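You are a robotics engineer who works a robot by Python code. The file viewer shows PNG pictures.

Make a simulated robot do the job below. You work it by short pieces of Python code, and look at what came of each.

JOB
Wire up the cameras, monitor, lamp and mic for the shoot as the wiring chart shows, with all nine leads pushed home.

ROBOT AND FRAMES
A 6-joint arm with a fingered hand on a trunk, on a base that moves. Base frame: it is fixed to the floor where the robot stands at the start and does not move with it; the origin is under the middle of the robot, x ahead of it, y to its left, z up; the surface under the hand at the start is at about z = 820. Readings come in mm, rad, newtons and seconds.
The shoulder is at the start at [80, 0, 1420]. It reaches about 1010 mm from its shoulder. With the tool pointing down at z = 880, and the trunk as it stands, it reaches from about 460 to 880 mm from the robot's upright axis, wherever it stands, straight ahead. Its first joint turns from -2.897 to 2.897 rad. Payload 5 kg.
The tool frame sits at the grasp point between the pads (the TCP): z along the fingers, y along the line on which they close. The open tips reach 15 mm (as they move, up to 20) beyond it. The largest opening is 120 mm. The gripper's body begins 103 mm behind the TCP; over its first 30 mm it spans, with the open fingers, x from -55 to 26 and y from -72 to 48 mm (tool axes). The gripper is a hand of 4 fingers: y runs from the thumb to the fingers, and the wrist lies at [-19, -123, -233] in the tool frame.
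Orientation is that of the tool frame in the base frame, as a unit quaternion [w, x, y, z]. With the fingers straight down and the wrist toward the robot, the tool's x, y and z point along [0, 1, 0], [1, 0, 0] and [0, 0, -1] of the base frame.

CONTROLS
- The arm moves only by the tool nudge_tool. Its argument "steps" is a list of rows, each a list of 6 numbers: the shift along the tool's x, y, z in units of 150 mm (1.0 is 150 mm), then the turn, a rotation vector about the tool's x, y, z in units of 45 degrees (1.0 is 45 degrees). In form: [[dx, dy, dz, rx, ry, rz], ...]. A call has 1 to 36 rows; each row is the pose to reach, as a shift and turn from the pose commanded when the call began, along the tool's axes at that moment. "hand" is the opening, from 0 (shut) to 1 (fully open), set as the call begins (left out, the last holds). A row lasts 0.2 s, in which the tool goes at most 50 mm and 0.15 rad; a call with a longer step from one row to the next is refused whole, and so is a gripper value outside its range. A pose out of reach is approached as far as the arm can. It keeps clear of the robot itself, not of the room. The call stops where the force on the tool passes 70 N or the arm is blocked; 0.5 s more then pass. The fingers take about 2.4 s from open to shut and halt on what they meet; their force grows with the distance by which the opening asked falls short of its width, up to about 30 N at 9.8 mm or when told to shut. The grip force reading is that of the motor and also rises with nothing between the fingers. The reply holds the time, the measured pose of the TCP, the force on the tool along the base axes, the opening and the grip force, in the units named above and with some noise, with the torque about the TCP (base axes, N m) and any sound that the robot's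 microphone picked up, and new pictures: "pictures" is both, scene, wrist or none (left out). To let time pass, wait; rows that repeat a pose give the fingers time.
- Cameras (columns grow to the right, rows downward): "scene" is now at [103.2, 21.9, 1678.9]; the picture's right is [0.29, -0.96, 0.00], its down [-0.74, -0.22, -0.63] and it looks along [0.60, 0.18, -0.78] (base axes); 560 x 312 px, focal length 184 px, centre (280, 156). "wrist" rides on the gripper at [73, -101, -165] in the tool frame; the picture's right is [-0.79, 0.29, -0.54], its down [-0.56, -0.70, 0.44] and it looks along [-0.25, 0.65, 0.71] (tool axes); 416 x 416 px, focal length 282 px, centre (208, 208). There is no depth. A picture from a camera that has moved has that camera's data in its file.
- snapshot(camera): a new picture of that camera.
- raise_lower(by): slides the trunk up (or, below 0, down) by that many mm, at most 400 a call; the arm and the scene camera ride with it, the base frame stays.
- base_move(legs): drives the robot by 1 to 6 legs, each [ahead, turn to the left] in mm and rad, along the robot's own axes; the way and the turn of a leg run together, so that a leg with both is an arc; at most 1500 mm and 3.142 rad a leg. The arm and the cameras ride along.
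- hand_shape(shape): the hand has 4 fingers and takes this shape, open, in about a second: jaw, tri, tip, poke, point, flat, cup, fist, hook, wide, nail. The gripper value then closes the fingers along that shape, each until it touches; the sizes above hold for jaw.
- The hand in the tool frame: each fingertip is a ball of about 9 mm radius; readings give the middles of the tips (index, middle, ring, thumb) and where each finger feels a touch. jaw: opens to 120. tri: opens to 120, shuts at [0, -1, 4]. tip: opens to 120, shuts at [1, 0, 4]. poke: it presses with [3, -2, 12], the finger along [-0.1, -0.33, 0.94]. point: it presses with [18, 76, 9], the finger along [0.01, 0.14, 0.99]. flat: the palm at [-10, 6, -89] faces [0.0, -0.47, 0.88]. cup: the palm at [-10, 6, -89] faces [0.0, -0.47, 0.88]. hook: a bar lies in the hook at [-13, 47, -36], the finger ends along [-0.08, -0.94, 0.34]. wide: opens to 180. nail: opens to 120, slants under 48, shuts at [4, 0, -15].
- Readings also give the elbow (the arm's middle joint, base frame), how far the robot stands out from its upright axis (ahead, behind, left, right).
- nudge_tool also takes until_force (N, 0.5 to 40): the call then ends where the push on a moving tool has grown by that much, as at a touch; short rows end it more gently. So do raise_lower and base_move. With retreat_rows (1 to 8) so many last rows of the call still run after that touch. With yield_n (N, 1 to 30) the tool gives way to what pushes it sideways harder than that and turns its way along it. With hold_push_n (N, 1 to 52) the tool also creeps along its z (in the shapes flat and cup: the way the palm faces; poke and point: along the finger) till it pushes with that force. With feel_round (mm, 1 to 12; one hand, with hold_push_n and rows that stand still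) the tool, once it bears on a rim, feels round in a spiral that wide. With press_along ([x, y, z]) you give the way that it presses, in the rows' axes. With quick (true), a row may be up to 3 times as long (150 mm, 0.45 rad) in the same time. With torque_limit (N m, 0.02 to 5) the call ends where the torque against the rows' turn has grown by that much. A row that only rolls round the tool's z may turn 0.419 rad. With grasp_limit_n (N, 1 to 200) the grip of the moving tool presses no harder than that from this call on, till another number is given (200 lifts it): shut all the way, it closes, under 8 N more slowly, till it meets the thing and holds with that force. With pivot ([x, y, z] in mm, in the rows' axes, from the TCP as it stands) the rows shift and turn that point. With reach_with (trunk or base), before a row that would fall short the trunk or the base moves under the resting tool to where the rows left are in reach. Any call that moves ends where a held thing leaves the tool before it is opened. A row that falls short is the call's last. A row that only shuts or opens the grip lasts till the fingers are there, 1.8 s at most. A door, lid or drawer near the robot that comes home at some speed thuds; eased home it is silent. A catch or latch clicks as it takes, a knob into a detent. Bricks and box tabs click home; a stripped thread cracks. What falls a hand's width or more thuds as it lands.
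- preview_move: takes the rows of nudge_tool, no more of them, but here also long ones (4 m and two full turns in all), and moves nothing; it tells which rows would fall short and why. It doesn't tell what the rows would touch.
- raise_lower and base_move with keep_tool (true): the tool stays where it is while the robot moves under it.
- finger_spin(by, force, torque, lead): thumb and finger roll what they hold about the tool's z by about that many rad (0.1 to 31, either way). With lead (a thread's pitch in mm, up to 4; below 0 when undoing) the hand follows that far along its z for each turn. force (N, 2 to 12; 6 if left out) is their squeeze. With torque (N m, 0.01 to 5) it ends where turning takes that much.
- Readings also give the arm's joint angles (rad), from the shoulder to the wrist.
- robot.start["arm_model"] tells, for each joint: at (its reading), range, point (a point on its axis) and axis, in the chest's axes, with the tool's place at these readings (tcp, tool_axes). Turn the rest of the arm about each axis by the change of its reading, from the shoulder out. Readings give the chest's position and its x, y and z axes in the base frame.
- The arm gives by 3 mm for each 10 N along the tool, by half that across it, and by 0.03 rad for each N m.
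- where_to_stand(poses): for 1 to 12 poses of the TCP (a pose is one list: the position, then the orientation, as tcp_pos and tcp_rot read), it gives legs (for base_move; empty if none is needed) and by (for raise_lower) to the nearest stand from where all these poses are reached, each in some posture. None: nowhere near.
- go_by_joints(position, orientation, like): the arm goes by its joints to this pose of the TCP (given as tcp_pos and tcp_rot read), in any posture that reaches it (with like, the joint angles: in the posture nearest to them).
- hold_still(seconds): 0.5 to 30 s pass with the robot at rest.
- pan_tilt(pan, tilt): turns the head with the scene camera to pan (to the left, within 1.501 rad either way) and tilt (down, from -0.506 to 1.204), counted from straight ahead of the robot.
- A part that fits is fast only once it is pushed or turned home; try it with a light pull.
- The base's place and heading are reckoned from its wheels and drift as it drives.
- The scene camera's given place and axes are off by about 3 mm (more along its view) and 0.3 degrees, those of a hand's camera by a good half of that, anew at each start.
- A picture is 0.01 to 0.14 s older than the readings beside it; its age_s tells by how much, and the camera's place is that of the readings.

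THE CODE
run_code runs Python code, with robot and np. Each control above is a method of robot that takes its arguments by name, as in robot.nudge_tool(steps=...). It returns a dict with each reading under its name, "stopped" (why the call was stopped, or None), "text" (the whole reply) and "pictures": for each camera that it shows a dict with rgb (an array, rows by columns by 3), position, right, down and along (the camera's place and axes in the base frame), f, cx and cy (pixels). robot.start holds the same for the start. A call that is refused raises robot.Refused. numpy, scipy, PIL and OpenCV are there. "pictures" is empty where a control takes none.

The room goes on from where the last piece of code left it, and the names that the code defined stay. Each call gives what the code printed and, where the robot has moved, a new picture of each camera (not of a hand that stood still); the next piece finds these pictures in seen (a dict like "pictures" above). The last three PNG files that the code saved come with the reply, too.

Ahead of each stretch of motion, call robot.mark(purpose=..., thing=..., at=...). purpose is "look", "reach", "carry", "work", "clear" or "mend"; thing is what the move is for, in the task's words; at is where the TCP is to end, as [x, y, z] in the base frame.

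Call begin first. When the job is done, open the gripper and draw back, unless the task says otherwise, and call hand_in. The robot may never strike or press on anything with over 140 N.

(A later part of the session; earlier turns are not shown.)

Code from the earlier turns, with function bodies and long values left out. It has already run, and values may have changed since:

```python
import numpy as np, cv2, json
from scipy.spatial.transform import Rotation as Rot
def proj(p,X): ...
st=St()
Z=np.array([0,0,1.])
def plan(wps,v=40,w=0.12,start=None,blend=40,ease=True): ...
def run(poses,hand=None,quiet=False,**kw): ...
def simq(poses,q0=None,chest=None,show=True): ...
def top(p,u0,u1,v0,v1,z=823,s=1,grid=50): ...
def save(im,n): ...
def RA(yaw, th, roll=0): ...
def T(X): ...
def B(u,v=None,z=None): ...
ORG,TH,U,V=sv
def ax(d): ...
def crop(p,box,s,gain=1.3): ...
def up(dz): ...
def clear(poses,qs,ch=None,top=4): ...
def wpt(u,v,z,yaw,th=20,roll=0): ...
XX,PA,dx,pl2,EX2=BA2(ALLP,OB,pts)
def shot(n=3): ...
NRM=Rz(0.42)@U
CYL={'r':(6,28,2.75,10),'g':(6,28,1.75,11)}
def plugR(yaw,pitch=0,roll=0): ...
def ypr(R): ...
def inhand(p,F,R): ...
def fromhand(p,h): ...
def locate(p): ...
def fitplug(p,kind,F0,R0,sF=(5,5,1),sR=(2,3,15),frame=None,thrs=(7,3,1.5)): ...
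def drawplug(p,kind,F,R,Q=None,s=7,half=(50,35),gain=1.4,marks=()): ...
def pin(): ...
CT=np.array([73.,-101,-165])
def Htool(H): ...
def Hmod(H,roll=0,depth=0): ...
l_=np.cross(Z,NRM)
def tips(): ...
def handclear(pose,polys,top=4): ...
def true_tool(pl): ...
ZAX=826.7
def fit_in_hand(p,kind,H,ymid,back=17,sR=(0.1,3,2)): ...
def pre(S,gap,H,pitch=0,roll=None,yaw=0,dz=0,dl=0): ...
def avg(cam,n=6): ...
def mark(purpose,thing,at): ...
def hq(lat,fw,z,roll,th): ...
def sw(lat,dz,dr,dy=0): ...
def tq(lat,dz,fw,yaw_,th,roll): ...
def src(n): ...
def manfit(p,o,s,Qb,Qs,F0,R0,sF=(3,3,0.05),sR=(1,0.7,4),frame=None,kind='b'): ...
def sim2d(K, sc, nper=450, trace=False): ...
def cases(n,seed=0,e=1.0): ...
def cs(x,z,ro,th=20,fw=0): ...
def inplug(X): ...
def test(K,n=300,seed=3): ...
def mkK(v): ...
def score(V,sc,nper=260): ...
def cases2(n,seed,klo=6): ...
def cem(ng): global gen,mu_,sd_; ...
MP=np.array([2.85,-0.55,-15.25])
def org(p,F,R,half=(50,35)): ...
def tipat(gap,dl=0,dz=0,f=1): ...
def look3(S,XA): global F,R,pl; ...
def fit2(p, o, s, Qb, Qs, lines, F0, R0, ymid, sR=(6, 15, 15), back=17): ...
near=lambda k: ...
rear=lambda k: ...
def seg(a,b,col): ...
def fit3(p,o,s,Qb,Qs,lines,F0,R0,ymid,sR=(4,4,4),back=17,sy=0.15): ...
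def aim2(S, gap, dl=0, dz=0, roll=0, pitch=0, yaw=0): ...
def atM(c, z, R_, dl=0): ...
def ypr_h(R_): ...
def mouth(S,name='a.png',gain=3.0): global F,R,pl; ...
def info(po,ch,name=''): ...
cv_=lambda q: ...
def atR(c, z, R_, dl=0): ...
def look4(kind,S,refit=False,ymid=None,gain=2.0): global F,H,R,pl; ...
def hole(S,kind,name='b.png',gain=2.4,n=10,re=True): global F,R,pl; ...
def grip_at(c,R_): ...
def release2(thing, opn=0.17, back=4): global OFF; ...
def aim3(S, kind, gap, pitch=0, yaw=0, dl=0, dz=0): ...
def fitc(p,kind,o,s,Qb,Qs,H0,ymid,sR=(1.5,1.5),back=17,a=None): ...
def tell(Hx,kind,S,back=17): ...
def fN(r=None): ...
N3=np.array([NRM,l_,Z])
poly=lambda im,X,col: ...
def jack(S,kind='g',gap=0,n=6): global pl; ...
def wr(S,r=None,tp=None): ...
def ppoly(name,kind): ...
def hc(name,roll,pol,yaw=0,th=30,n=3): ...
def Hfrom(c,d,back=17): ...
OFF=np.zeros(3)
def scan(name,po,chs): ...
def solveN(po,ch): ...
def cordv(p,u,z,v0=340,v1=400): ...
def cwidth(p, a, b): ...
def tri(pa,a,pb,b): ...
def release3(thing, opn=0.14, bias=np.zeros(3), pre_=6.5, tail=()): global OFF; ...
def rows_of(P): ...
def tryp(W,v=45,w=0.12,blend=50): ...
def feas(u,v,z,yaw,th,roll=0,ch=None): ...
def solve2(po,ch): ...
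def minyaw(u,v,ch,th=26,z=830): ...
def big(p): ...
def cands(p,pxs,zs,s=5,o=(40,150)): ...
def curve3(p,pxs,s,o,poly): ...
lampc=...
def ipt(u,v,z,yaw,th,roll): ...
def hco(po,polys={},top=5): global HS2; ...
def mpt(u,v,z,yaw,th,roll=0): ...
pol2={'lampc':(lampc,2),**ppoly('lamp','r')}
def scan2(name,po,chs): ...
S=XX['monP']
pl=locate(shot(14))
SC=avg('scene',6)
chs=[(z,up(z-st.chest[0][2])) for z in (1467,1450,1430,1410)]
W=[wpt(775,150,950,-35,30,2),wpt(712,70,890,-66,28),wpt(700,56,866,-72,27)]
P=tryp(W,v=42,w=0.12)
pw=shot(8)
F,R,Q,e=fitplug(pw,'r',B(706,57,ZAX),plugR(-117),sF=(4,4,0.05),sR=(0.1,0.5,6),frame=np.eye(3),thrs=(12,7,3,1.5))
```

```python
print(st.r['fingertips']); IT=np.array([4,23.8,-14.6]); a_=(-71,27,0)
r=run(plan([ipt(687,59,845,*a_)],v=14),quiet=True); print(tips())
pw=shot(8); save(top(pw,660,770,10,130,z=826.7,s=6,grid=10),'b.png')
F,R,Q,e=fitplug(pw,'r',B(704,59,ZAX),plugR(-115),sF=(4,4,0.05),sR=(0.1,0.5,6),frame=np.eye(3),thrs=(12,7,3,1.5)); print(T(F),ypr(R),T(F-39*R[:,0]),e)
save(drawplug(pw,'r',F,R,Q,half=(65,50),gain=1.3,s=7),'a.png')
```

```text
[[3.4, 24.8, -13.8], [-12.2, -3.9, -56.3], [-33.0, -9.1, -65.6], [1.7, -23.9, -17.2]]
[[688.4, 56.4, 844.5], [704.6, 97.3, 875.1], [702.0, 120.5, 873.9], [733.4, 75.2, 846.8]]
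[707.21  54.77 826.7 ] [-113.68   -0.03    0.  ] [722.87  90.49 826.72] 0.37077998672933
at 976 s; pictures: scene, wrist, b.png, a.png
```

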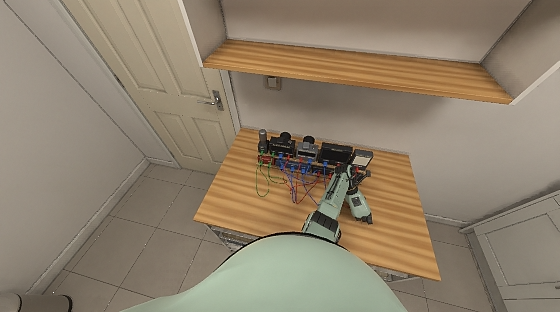

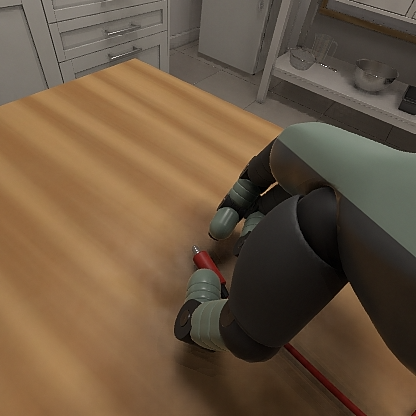

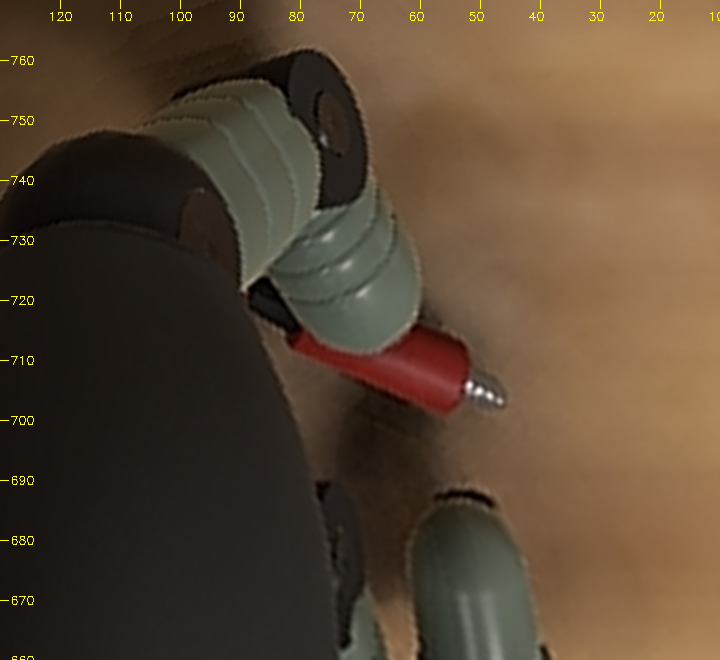

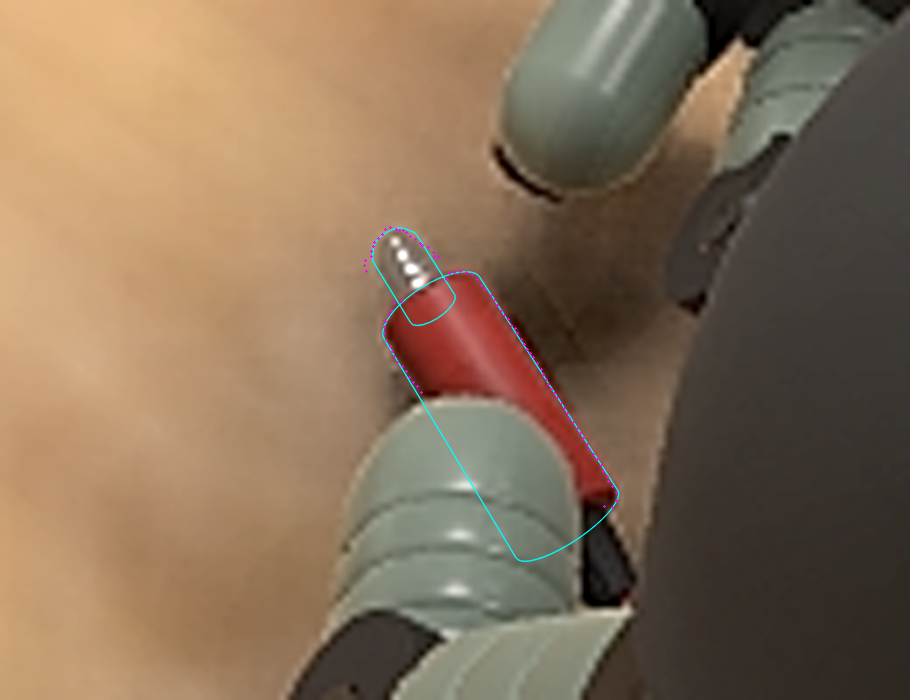

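```python
bt=T(F-39*R[:,0]); arc=[(bt[0]+43.5*np.cos(np.radians(t)),bt[1]+43.5*np.sin(np.radians(t))) for t in (-136,-127,-118,-109,-100,-91,-82,-76)]
P=[ipt(arc[0][0]-1,arc[0][1],837,*a_)]+[ipt(u,v,832,*a_) for u,v in arc]
pv=robot.preview_move(steps=rows_of(P)); print(pv['text'].split('\n')[0][:200])
if pv['text'].startswith('every'):
    mark('work','red plug for BANK 15 V',P[-1][0])
    r=run(P,until_force=4,quiet=True); print(tips(),r['contact_force'])
    pw=shot(8); save(top(pw,680,790,0,120,z=826.7,s=6,grid=10),'b.png')
    F,R,Q,e=fitplug(pw,'r',B(741,56,ZAX),plugR(-64),sF=(4,4,0.05),sR=(0.1,0.5,8),frame=np.eye(3),thrs=(14,7,3,1.5)); print(T(F),ypr(R),T(F-39*R[:,0]),e)
    save(drawplug(pw,'r',F,R,Q,half=(65,50),gain=1.3,s=7),'a.png')
```

```text
would fall short: row 9 (row 9: the arm is stretched; short by 6.0 mm and 0.0 rad; the last pose is in reach with the trunk moved by -150.0 mm; with reach_with the robot looks for a place from which t
at 976 s; pictures: scene, wrist
```

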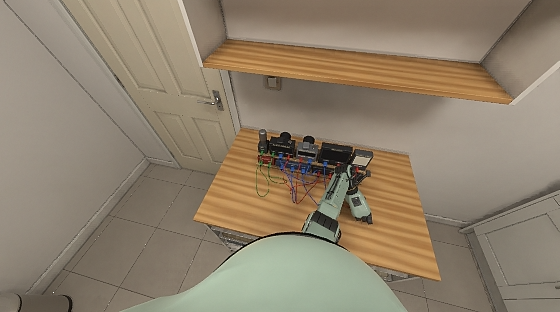

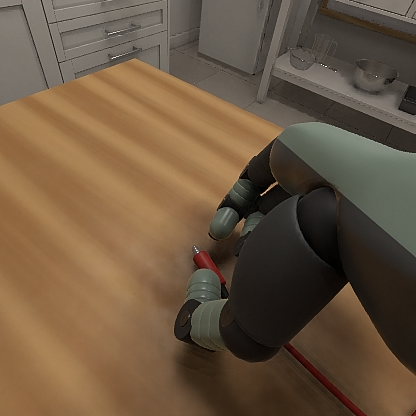

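```python
ys=np.linspace(-71,-56,len(arc)); P=[ipt(arc[0][0]-1,arc[0][1],837,*a_)]+[ipt(u,v,832,y,27,0) for (u,v),y in zip(arc,ys)]
pv=robot.preview_move(steps=rows_of(P+[wpt(733,73,829,-66,27)])); print(pv['text'].split('\n')[0][:200]); print(simq(P+[wpt(733,73,829,-66,27)])[:,3].round(2))
if pv['text'].startswith('every'):
    mark('work','red plug for BANK 15 V',P[-1][0])
    r=run(P,until_force=4,quiet=True); print(tips(),r['contact_force'])
    pw=shot(8); save(top(pw,680,790,0,120,z=826.7,s=6,grid=10),'b.png')
    F,R,Q,e=fitplug(pw,'r',B(741,56,ZAX),plugR(-62),sF=(4,4,0.05),sR=(0.1,0.5,8),frame=np.eye(3),thrs=(14,7,3,1.5)); print(T(F),ypr(R),T(F-39*R[:,0]),e)
    save(drawplug(pw,'r',F,R,Q,half=(65,50),gain=1.3,s=7),'a.png')
```

```text
every row is in reach
n 10 worst 0.0 qend [0.3, 0.56, 0.0, 0.74, -0.73, -1.6, 2.7] maxstep 0.16
[0.82 0.78 0.79 0.79 0.79 0.8  0.8  0.8  0.82 0.74]
[[735.2, 44.9, 832.2], [740.0, 88.6, 862.8], [731.5, 110.3, 861.6], [773.7, 74.9, 834.5]] [0.3, 0.2, -0.8]
[744.22  50.17 826.7 ] [-84.18   0.03   0.01] [740.26  88.97 826.68] 0.5448935277429584
at 979 s; pictures: scene, wrist, b.png, a.png
```

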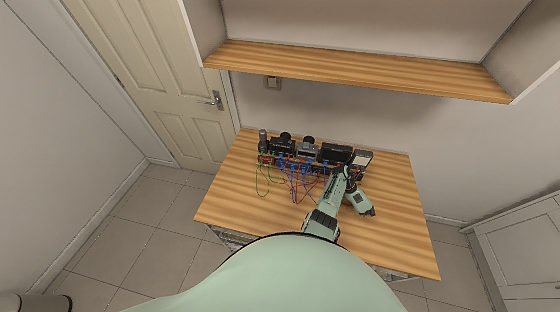

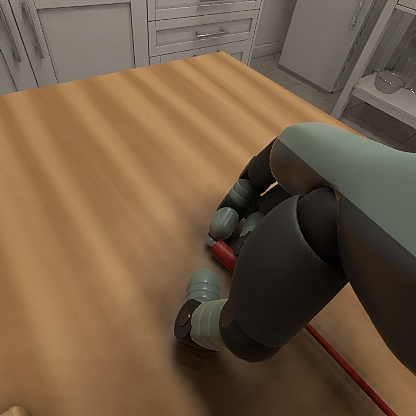

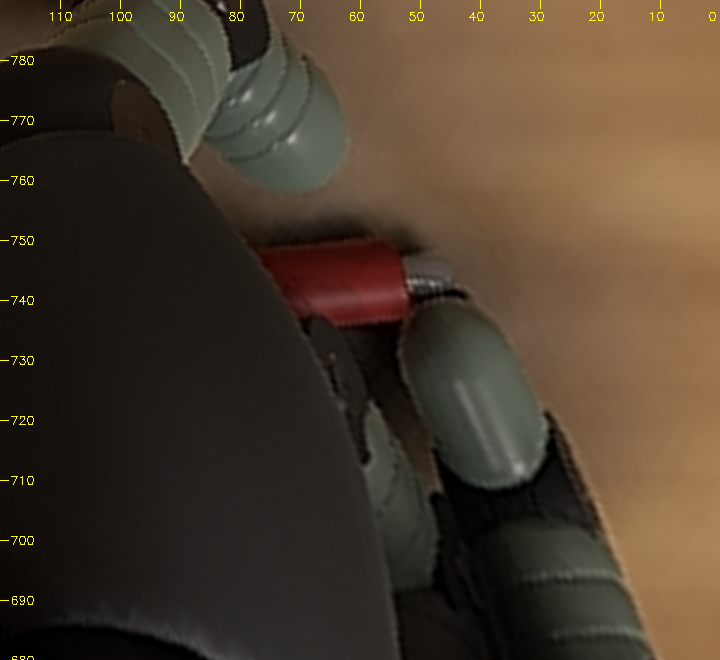

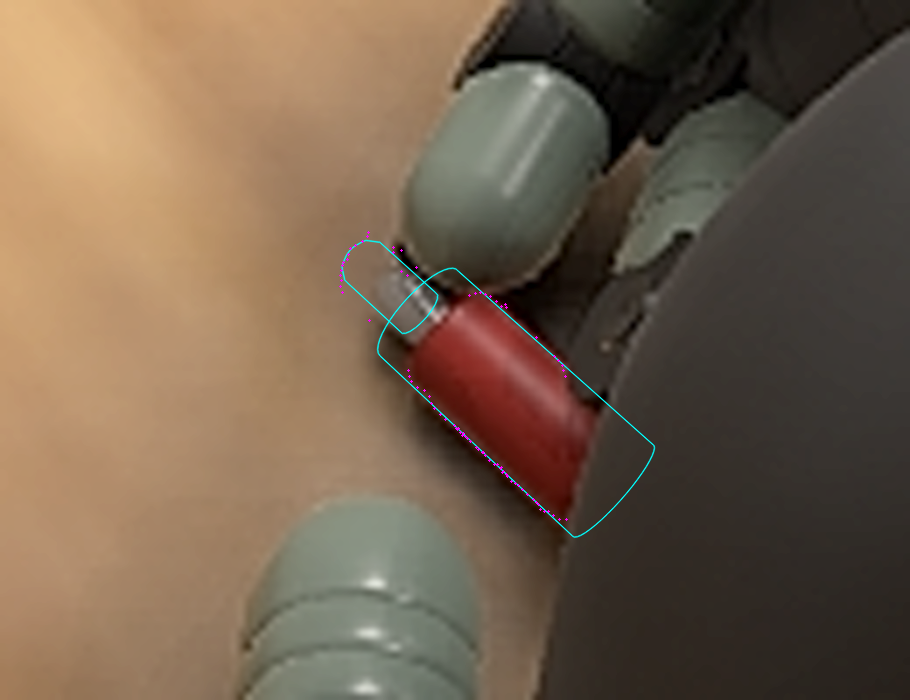

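```python
F,R,Q,e=fitplug(pw,'r',F-5.5*R[:,0],R,sF=(2,2,0.05),sR=(0.1,0.5,3),frame=np.eye(3),thrs=(4,2,1.5)); print(T(F),ypr(R),e)
c=F-19*R[:,0]
for y in (-66,-69,-72): scan2(str(y),atR(c,829,RA(y,27)),[(0,st.chest)])
Rg=RA(-69,27); p0=pin()
P=[wpt(p0[0]-6,p0[1]-1,833.5,-59,27),atR(c+8*R[:,0],833.5,RA(-64,27)),atR(c+2*R[:,0],833,RA(-68,27)),atR(c,832,Rg)]
pv=robot.preview_move(steps=rows_of(P+[atR(c,828,Rg)])); print(pv['text'].split('\n')[0][:200])
if pv['text'].startswith('every'):
    mark('reach','red plug for BANK 15 V',P[-1][0])
    r=run(P,hand=0.21,quiet=True); print(pin(),r['contact_force'])
    pw=shot(8); F,R,Q,e=fitplug(pw,'r',F,R,sF=(4,4,0.05),sR=(0.1,0.5,8),frame=np.eye(3),thrs=(14,7,3,1.5)); print(T(F),ypr(R),T(F-19*R[:,0]),e)
    save(drawplug(pw,'r',F,R,Q,half=(65,50),gain=1.3,s=7),'a.png')
```

```text
[743.85  54.13 826.7 ] [-84.03  -0.03   0.01] 0.4048118532018836
-66 0:[0.66, -1.58, 2.73]
-69 0:[0.57, -1.58, 2.79]
-72 0:[0.45, -1.56, 2.86]
every row is in reach
[743.91  71.32 832.42] [-0.5, 0.1, 0.1]
[743.73  54.89 826.7 ] [-85.26  -0.1    0.  ] [742.16  73.83 826.73] 0.3621193889794189
at 980 s; pictures: scene, wrist, a.png
```

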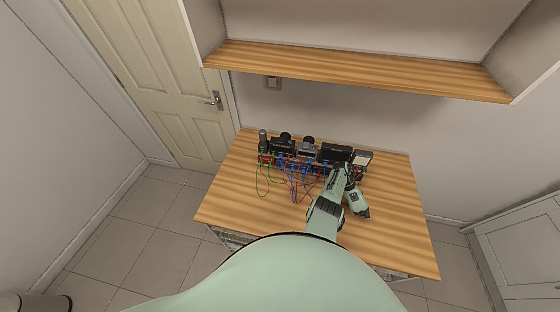

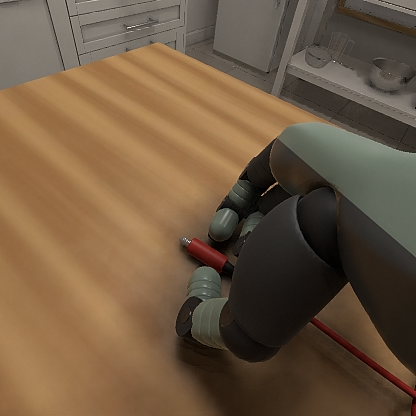

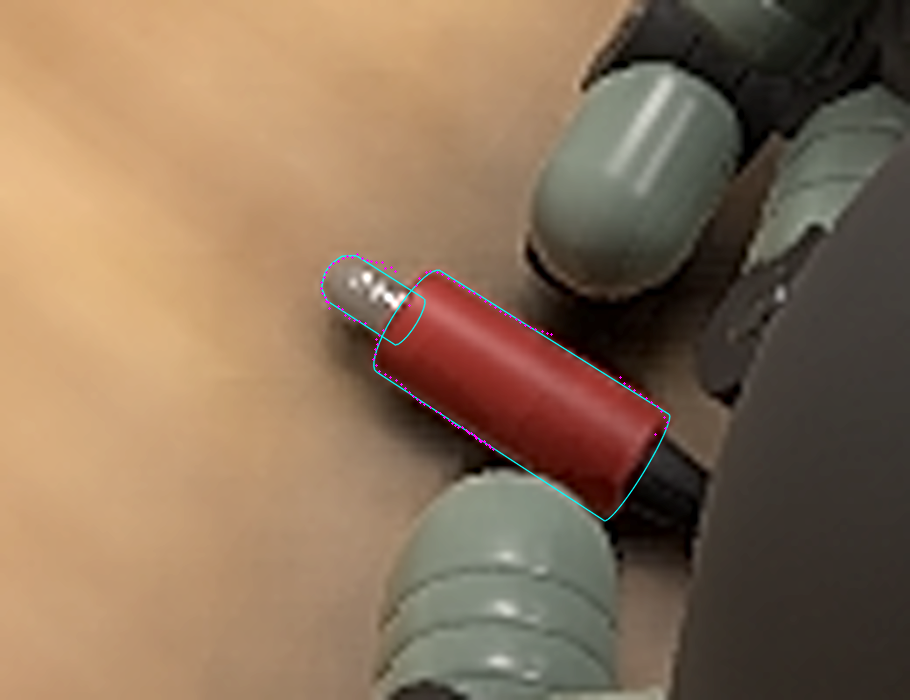

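```python
tp,tR=true_tool(pw); npw=tp+tR@MP; d=(F-19.5*R[:,0]-npw)*[1,1,0]; print(d.round(1),T(npw))
b0=st.cp+d
r=run([(b0,st.cR),(b0-1.5*Z,st.cR),(b0-3.2*Z,st.cR)],until_force=3,quiet=True); print(pin(),r['contact_force'])
r=run([(st.cp,st.cR)]*5,hand=0,grasp_limit_n=5,hold_push_n=3,press_along=ax(-Z),quiet=True); print(pin(),r['width'],r['finger_force'],r.get('touch'),r['fingertips'])
pT=shot(14); F,R,Q,e=fitplug(pT,'r',F+2*U,plugR(-71),sF=(4,4,0.05),sR=(0.1,0.3,6),frame=np.eye(3),thrs=(10,6,3,1.5)); print(T(F),ypr(R),e)
HT=inhand(pT,F,R); t=Htool(HT); print((t[0]-17*t[1][:,0]).round(1),t[1][:,0].round(3))
save(drawplug(pT,'r',F,R,Q,half=(45,25),gain=1.3,s=14),'a.png')
```

```text
[-1.9  1.8 -0. ] [744.21  72.69 832.15]
[743.32  72.63 831.23] [0.4, -0.1, 1.9]
[742.58  73.75 831.03] 7.1 4.8 [[6.0, 2.8, -11.8], None, None, [-0.7, -10.5, -12.9]] [[5.2, 10.5, -14.8], [-11.4, -3.5, -63.6], [-32.7, -7.7, -72.9], [3.1, -15.8, -16.3]]
[748.91  55.56 826.69] [-72.61  -0.09  -0.  ] 0.4267034218533349
[  4.6  -1.6 -11.9] [0.89 0.07 0.46]
at 982 s; pictures: scene, wrist, a.png
```

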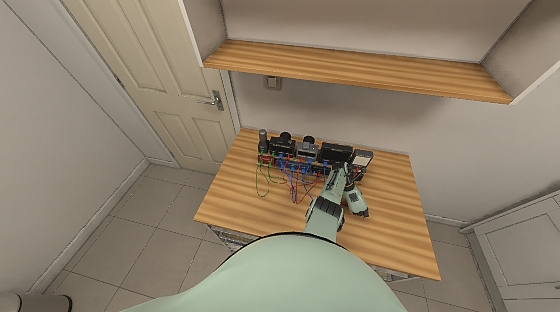

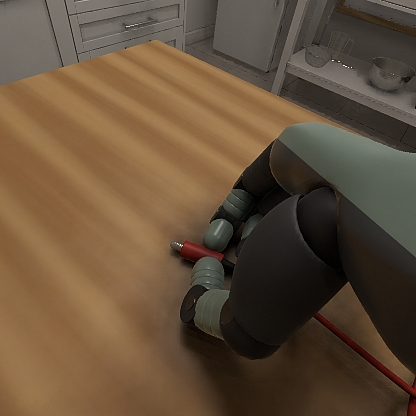

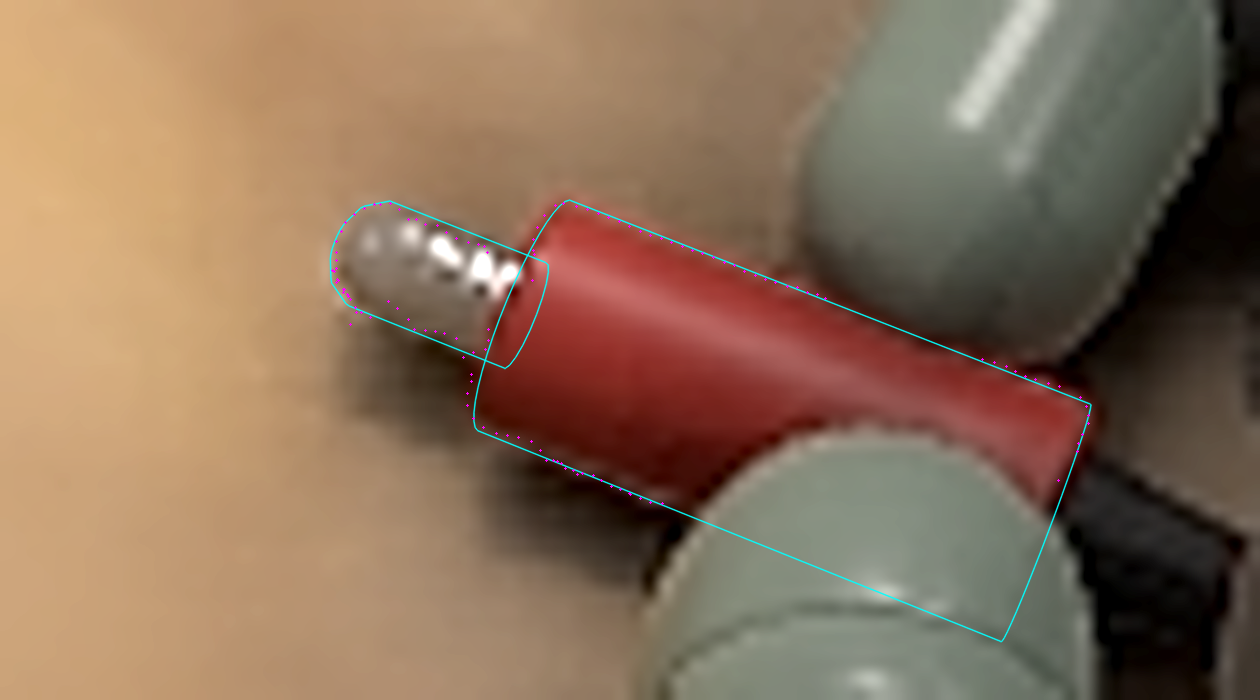

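```python
S=XX['15V']; H=Hmod(HT,0,-0.2)
polys={**ppoly('lamp','r'),**ppoly('12V','r'),'lampc':(lampc,2),'c12':([[845,184,857],[820,184,853],[790,195,845]],2)}
for ro in (0,6,12,18,24):
    po=pre(S,-6,H,roll=ro); cam=po[0]+po[1]@CT; d=cam-S; X=T(S+d*(924-S[2])/d[2])
    print(ro,'sight at z924',X[:2].round(),handclear(po,polys,top=7))
    print('      at 25:',handclear(pre(S,25,H,roll=ro),polys,top=3)); scan2('      ',po,[(0,st.chest)])
```

```text
0 sight at z924 [874. 159.] [(-1, 'thmid', 'lampc'), (2, 'dip', 'low'), (4, 'thumbb', 'lampc'), (7, 'thk', '12V'), (7, 'thk', 'low'), (9, 'thk', '12Vb'), (13, 'palm2', 'lampb')]
      at 25: [(-5, 'thmid', 'lampc'), (2, 'thk', 'lampc'), (12, 'thk', '12Vb')]
       0:[1.18, -0.93, 1.54]
6 sight at z924 [875. 150.] [(-4, 'thmid', 'lampc'), (2, 'dip', 'low'), (5, 'thumbb', 'lampc'), (7, 'thk', 'low'), (10, 'thk', '12V'), (13, 'thk', '12Vb'), (16, 'dip', 'board')]
      at 25: [(-2, 'thk', 'lampc'), (-2, 'thmid', 'lampc'), (15, 'thk', '12Vb')]
       0:[1.19, -0.97, 1.47]
12 sight at z924 [875. 142.] [(-7, 'thmid', 'lampc'), (2, 'dip', 'low'), (5, 'thumbb', 'lampc'), (7, 'thk', 'low'), (11, 'dip', 'board'), (14, 'thk', '12V'), (16, 'thk', 'lampc')]
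      at 25: [(-6, 'thk', 'lampc'), (2, 'thmid', 'lampc'), (19, 'thk', '12Vb')]
       0:[1.18, -1.0, 1.4]
18 sight at z924 [875. 134.] [(-9, 'thmid', 'lampc'), (2, 'dip', 'low'), (6, 'thumbb', 'lampc'), (7, 'dip', 'board'), (7, 'thk', 'low'), (13, 'thk', 'lampc'), (14, 'thumbb', 'lampb')]
      at 25: [(-9, 'thk', 'lampc'), (5, 'thmid', 'lampc'), (21, 'ringp', 'table')]
       0:[1.16, -1.04, 1.35]
24 sight at z924 [876. 127.] [(-11, 'thmid', 'lampc'), (2, 'dip', 'board'), (2, 'dip', 'low'), (7, 'thk', 'low'), (7, 'thumbb', 'lampc'), (10, 'thk', 'lampc'), (12, 'thumbb', 'lampb')]
      at 25: [(-11, 'thk', 'lampc'), (8, 'thmid', 'lampc'), (15, 'ringp', 'table')]
       0:[1.13, -1.08, 1.3]
at 982 s; pictures: none, as the robot has not moved
```

```python
p0=pin(); mark('carry','red plug to BANK 15 V',pre(S,25,H,roll=4)[0])
W=[wpt(p0[0],p0[1],p0[2]+6,-68,27),wpt(p0[0]+6,p0[1],p0[2]+24,-56,27),wpt(790,82,861,-20,27,3),pre(S,48,H,roll=4,dl=-18)]
P=W[:1]+plan(W[1:],v=25,w=0.11,start=W[0],blend=20); qs=simq(P); clear(P,qs); print(sorted(sum([handclear(po,polys,top=2) for po in P],[]))[:4])
pv=robot.preview_move(steps=rows_of(P)); print(pv['text'].split('\n')[0][:200])
if pv['text'].startswith('every'):
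    r=run(P,hand=0,grasp_limit_n=9,quiet=True); print(pin(),r['width'],r['finger_force'],r.get('touch'),r['contact_force'])
    pw=locate(shot(14)); F,R=fromhand(pw,H); save(drawplug(pw,'r',F,R,None,half=(45,25),gain=1.5,s=14),'a.png')
    o=np.array([158,229]); save(np.vstack([crop(q,(o[0],o[1],o[0]+76,o[1]+42),14,1.5) for q in (pT,pw)]),'b.png')
```

```text
n 14 worst 0.0 qend [0.43, 0.24, 0.0, 1.36, -0.38, -0.98, 1.38] maxstep 0.15
clear [('ring', 'table', 10, 0), ('thk', 'table', 14, 0), ('ringp', 'table', 14, 0), ('dip', 'table', 16, 0)]
[(10, 'ring', 'table'), (11, 'thk', 'lampc'), (12, 'thk', 'lampc'), (14, 'ringp', 'table')]
every row is in reach
[817.62  97.49 858.15] 3.8 4.0 [[3.8, 2.9, -8.7], None, None, [2.1, -8.1, -11.4]] [-0.2, 0.9, 0.4]
pnp n 4 med err 0.06 x [-0.1   0.71 -0.01  1.53  0.88  4.08]
at 986 s; pictures: scene, wrist, a.png, b.png
```

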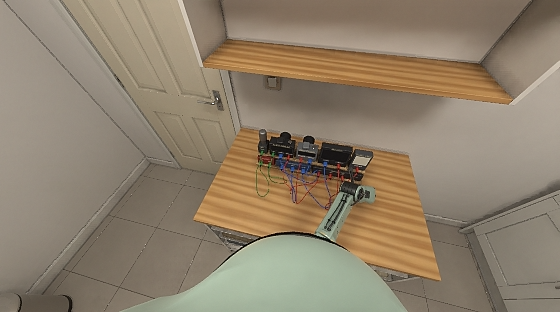

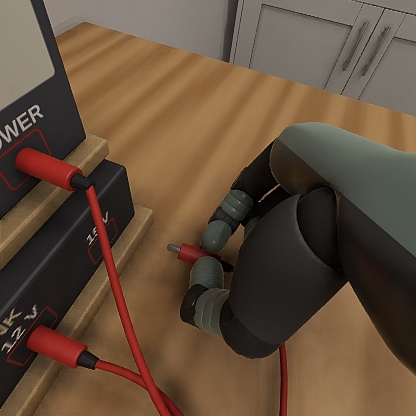

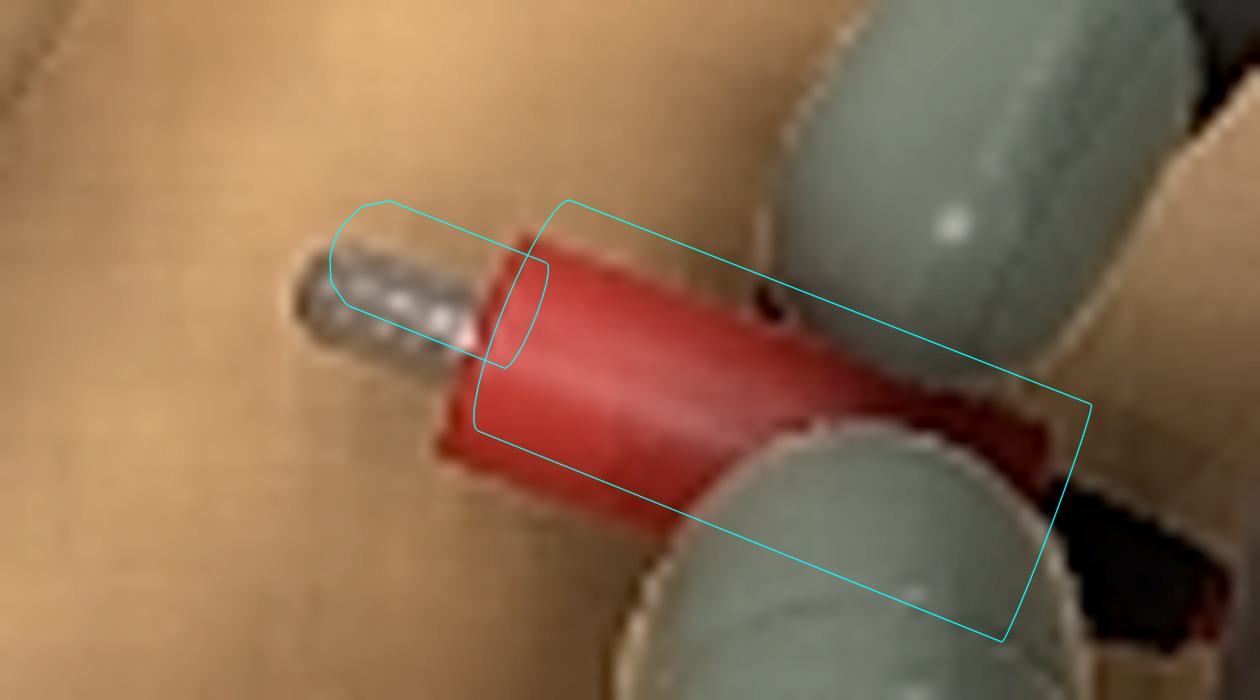

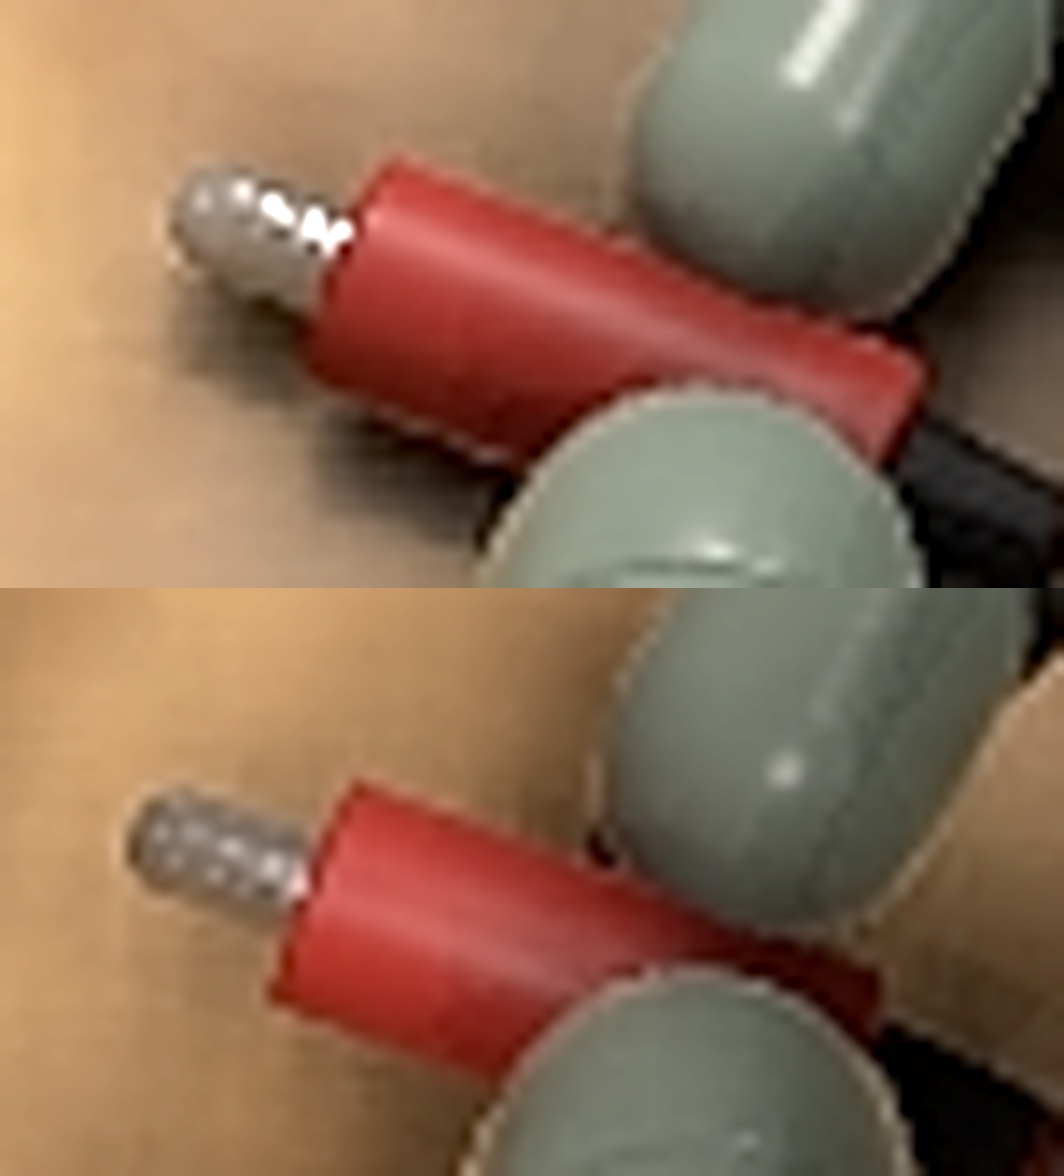

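```python
import time
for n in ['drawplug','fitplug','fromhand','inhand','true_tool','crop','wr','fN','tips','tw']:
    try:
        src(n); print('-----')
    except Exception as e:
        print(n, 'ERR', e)
pw=locate(shot(8))
save(crop(pw,(0,0,416,416),2,1.6),'a.png')
F,R=fromhand(pw,H); c_=proj(pw,F-14*R[:,0]); print(c_)
```

```text
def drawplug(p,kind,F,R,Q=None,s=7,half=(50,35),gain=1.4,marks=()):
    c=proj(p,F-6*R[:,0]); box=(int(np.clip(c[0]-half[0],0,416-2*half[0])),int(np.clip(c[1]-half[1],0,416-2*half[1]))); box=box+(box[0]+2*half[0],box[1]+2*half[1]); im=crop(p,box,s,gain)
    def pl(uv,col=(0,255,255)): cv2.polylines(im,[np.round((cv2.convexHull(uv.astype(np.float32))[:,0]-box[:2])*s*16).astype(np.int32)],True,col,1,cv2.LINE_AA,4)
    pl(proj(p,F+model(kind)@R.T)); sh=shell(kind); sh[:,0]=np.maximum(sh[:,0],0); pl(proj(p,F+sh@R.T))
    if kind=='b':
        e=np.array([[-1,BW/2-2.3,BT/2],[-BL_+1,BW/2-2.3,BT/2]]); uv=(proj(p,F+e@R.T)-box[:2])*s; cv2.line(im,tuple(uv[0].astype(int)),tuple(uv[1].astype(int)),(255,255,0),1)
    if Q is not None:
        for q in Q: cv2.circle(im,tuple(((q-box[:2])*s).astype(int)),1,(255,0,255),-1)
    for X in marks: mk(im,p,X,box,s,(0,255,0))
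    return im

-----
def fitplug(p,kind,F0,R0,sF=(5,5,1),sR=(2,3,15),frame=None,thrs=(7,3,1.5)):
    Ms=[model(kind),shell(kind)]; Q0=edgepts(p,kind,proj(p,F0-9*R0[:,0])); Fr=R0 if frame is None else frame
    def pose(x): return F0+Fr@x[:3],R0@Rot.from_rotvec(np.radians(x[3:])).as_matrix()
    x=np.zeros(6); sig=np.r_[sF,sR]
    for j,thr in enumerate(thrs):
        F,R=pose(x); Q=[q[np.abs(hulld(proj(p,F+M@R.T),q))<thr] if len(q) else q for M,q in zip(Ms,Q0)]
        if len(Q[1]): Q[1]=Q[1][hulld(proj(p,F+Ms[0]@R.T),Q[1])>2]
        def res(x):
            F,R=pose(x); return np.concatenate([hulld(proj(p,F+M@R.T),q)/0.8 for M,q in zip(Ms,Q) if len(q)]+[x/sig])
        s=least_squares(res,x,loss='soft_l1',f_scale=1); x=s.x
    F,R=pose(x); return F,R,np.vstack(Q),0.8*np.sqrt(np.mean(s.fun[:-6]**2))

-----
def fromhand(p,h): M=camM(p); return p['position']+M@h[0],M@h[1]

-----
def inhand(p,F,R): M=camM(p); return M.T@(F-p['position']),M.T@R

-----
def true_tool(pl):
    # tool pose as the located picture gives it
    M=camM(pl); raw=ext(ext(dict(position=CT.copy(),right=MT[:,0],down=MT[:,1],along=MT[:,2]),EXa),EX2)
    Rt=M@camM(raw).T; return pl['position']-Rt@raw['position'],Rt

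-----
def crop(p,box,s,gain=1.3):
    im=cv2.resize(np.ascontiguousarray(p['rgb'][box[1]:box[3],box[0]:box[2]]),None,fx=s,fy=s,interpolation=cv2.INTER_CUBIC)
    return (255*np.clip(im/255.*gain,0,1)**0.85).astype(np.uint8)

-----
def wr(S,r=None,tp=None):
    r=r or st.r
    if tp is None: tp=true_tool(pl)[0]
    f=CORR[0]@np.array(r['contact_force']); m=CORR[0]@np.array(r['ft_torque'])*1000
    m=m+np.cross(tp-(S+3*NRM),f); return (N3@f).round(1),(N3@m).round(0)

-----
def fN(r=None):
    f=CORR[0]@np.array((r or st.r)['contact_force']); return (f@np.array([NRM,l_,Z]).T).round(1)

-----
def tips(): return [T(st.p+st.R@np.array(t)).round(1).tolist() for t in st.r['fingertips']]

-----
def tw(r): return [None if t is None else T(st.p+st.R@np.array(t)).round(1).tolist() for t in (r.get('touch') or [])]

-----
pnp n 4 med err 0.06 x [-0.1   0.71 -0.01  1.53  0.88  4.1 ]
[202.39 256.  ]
at 986 s; pictures: a.png
```

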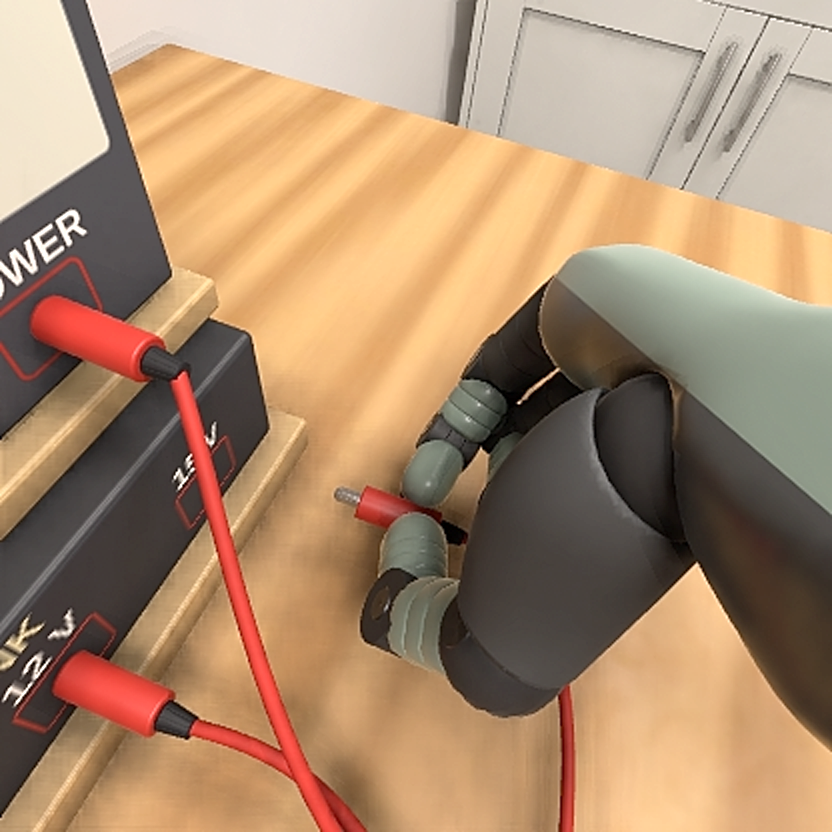

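```python
kind='r'; S=XX['15V']
H0=H
H1,Q=fit_in_hand(pw,'r',H0,-1.5,sR=(0.1,1,1))
H2,Q=fit_in_hand(pw,'r',H1,-1.5,sR=(0.1,1,1))
H3,Q=fit_in_hand(pw,'r',H2,-1.5,sR=(0.1,1,1))
F,R=fromhand(pw,H3); print(ypr(R), N3@(F-S))
im1=drawplug(pw,'r',F,R,Q,s=10,half=(45,30))
F0_,R0_=fromhand(pw,H0); im0=drawplug(pw,'r',F0_,R0_,None,s=10,half=(45,30))
save(np.vstack([im0,im1]),'a.png')
print(st.r['fingertips'], st.r.get('touch'), CYL['r'])
```

```text
depth by fingers 3.4
in tool [ 4.2 -1.5 -8.1] [0.88 0.06 0.46] rms 0.44 102
depth by fingers -0.1
in tool [ 4.3 -1.5 -8.3] [0.88 0.05 0.47] rms 0.34 101
depth by fingers -0.0
in tool [ 4.3 -1.5 -8.3] [0.88 0.05 0.47] rms 0.34 101
[ 1.66 -0.57  4.03] [-48.23 -17.43  -6.81]
[[6.2, 8.7, -14.9], [-10.6, -3.3, -66.2], [-33.4, -5.8, -74.9], [2.6, -14.6, -17.3]] [[3.8, 2.9, -8.7], None, None, [2.1, -8.1, -11.4]] (6, 27.3, 2.75, 10)
at 986 s; pictures: a.png
```

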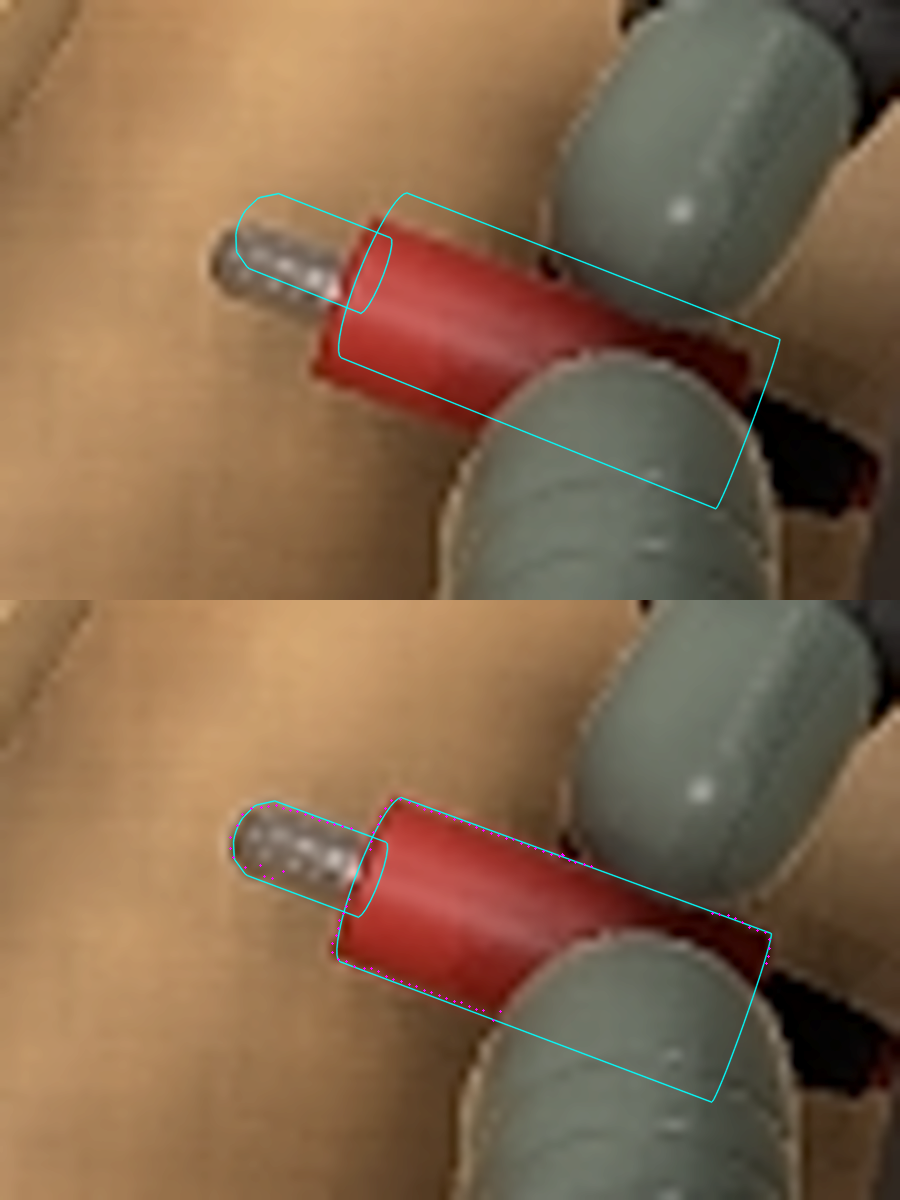

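```python
H=H3
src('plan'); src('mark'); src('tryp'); print(OFF)
W=[pre(S,25,H,roll=4)]
print(T(W[0][0]),T(st.cp), np.degrees(Rot.from_matrix(W[0][1]@st.cR.T).magnitude()))
```

```text
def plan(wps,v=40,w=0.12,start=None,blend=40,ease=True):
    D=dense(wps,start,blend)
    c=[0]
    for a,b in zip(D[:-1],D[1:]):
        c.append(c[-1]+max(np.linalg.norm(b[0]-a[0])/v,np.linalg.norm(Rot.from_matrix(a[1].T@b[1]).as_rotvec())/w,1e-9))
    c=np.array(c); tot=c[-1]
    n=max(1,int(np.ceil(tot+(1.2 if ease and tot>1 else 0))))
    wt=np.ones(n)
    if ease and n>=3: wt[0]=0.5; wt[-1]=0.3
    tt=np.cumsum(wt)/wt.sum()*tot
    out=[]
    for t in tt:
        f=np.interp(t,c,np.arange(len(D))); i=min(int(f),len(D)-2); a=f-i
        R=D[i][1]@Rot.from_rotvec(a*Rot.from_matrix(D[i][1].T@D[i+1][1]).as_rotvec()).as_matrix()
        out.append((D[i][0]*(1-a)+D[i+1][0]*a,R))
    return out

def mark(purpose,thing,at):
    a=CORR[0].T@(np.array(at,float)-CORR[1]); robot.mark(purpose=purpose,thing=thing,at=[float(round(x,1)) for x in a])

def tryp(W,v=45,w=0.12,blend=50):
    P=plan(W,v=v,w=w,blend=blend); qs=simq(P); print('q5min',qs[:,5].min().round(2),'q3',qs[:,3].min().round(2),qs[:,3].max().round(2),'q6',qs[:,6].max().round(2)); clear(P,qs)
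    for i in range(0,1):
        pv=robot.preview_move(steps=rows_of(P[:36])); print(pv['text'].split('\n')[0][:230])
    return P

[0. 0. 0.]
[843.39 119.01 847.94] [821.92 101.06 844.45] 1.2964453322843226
at 986 s; pictures: none, as the robot has not moved
```

```python
W=[pre(S,34,H,roll=4,dl=-4),pre(S,25,H,roll=4)]
mark('carry','red plug of the monitor power lead to BANK 15 V',W[-1][0])
r=run(plan(W,v=9,blend=8))
print(r.get('touch'), r['fingertips'])
o=hole(S,kind)
save(crop(pl,(0,0,416,416),2,1.6),'a.png')
```

```text
clock: 987.1 | tcp_pos: [845.7, 22.4, 845.2] | contact_force: [-0.1, 0.2, -0.5] | ft_torque: [0.01, 0.02, 0.05] | width: 3.7 | finger_force: 4.4 | touch: [[4.7, 3.8, -8.8], -, -, [2.3, -8.1, -10.9]] | joint angles: [0.37, 0.276, 0.0, 1.312, -0.44, -0.995, 1.475] | joints allow a turn about the tool's z of: [1.745, -0.698]
[[4.7, 3.8, -8.8], None, None, [2.3, -8.1, -10.9]] [[6.2, 8.7, -14.9], [-10.6, -3.3, -66.2], [-33.5, -6.4, -74.4], [2.6, -14.6, -17.3]]
pnp n 7 med err 0.18 x [-0.16 -0.31 -0.27 -1.07  2.07  0.78]
[ 0.38 -0.62  3.83] tip to go: along 16.9 left -0.5 up 2.6
at 987 s; pictures: scene, wrist, b.png, a.png
```

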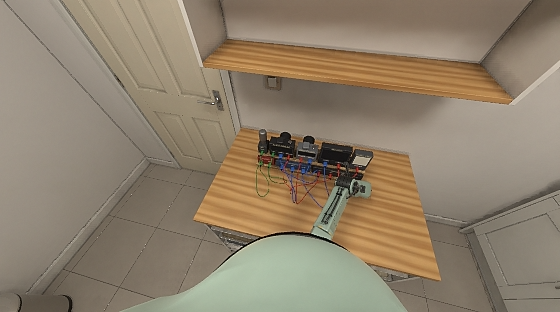

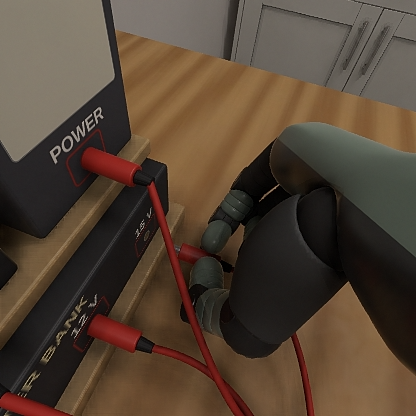

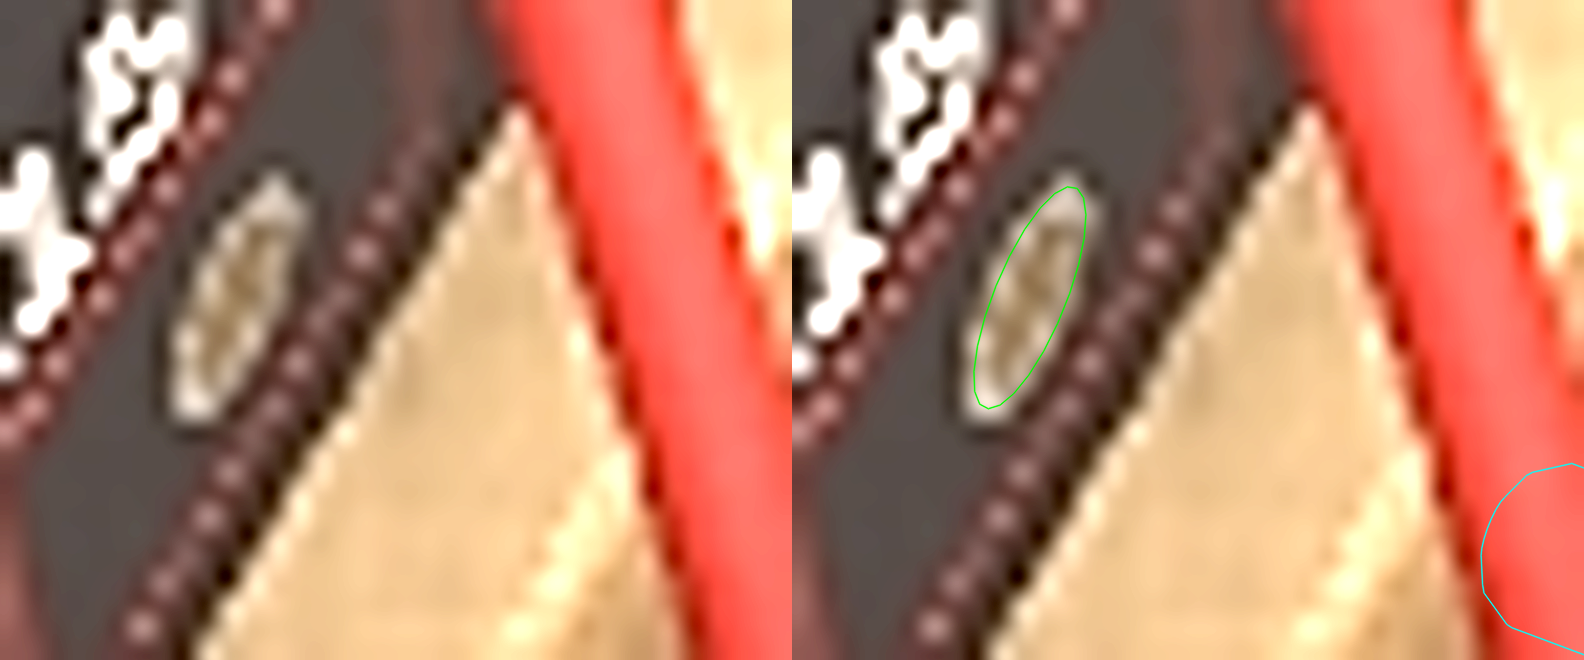

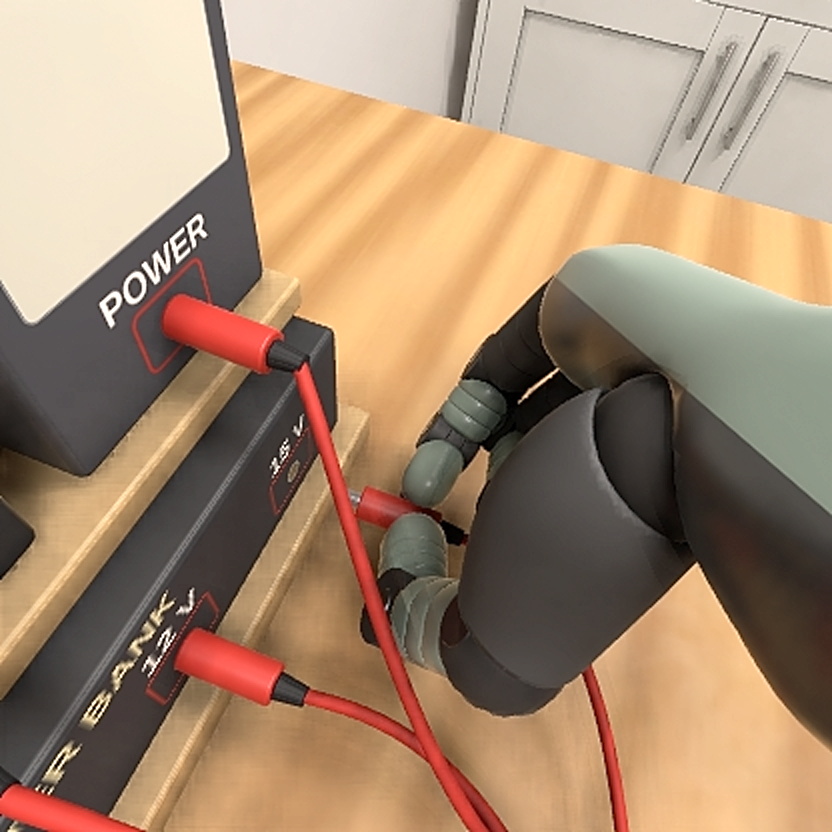

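```python
W=[aim3(S,kind,3.3)]
mark('carry','red plug of the monitor power lead to BANK 15 V',W[-1][0])
r=run(plan(W,v=6,blend=8)+[W[-1]])
print(r.get('touch'), r['fingertips'])
o=hole(S,kind)
save(crop(pl,(120,180,280,340),5,1.8),'a.png')
```

```text
clock: 988.2 | tcp_pos: [859.2, 19.7, 847.8] | contact_force: [0.2, -0.1, -0.2] | ft_torque: [-0.01, 0.03, 0.0] | width: 3.7 | finger_force: 4.1 | touch: [[4.0, 2.6, -8.8], -, -, [1.8, -7.6, -11.0]] | joint angles: [0.365, 0.305, 0.0, 1.271, -0.442, -0.974, 1.492] | joints allow a turn about the tool's z of: [1.571, -0.698]
[[4.0, 2.6, -8.8], None, None, [1.8, -7.6, -11.0]] [[6.2, 8.7, -14.9], [-10.6, -3.3, -66.2], [-33.5, -6.4, -74.4], [2.6, -14.6, -17.3]]
pnp n 6 med err 0.13 x [ 0.18  0.23 -0.16 -0.08  1.23  2.46]
[0.56 0.28 4.08] tip to go: along 3.0 left -0.4 up 0.4
at 988 s; pictures: scene, wrist, b.png, a.png
```

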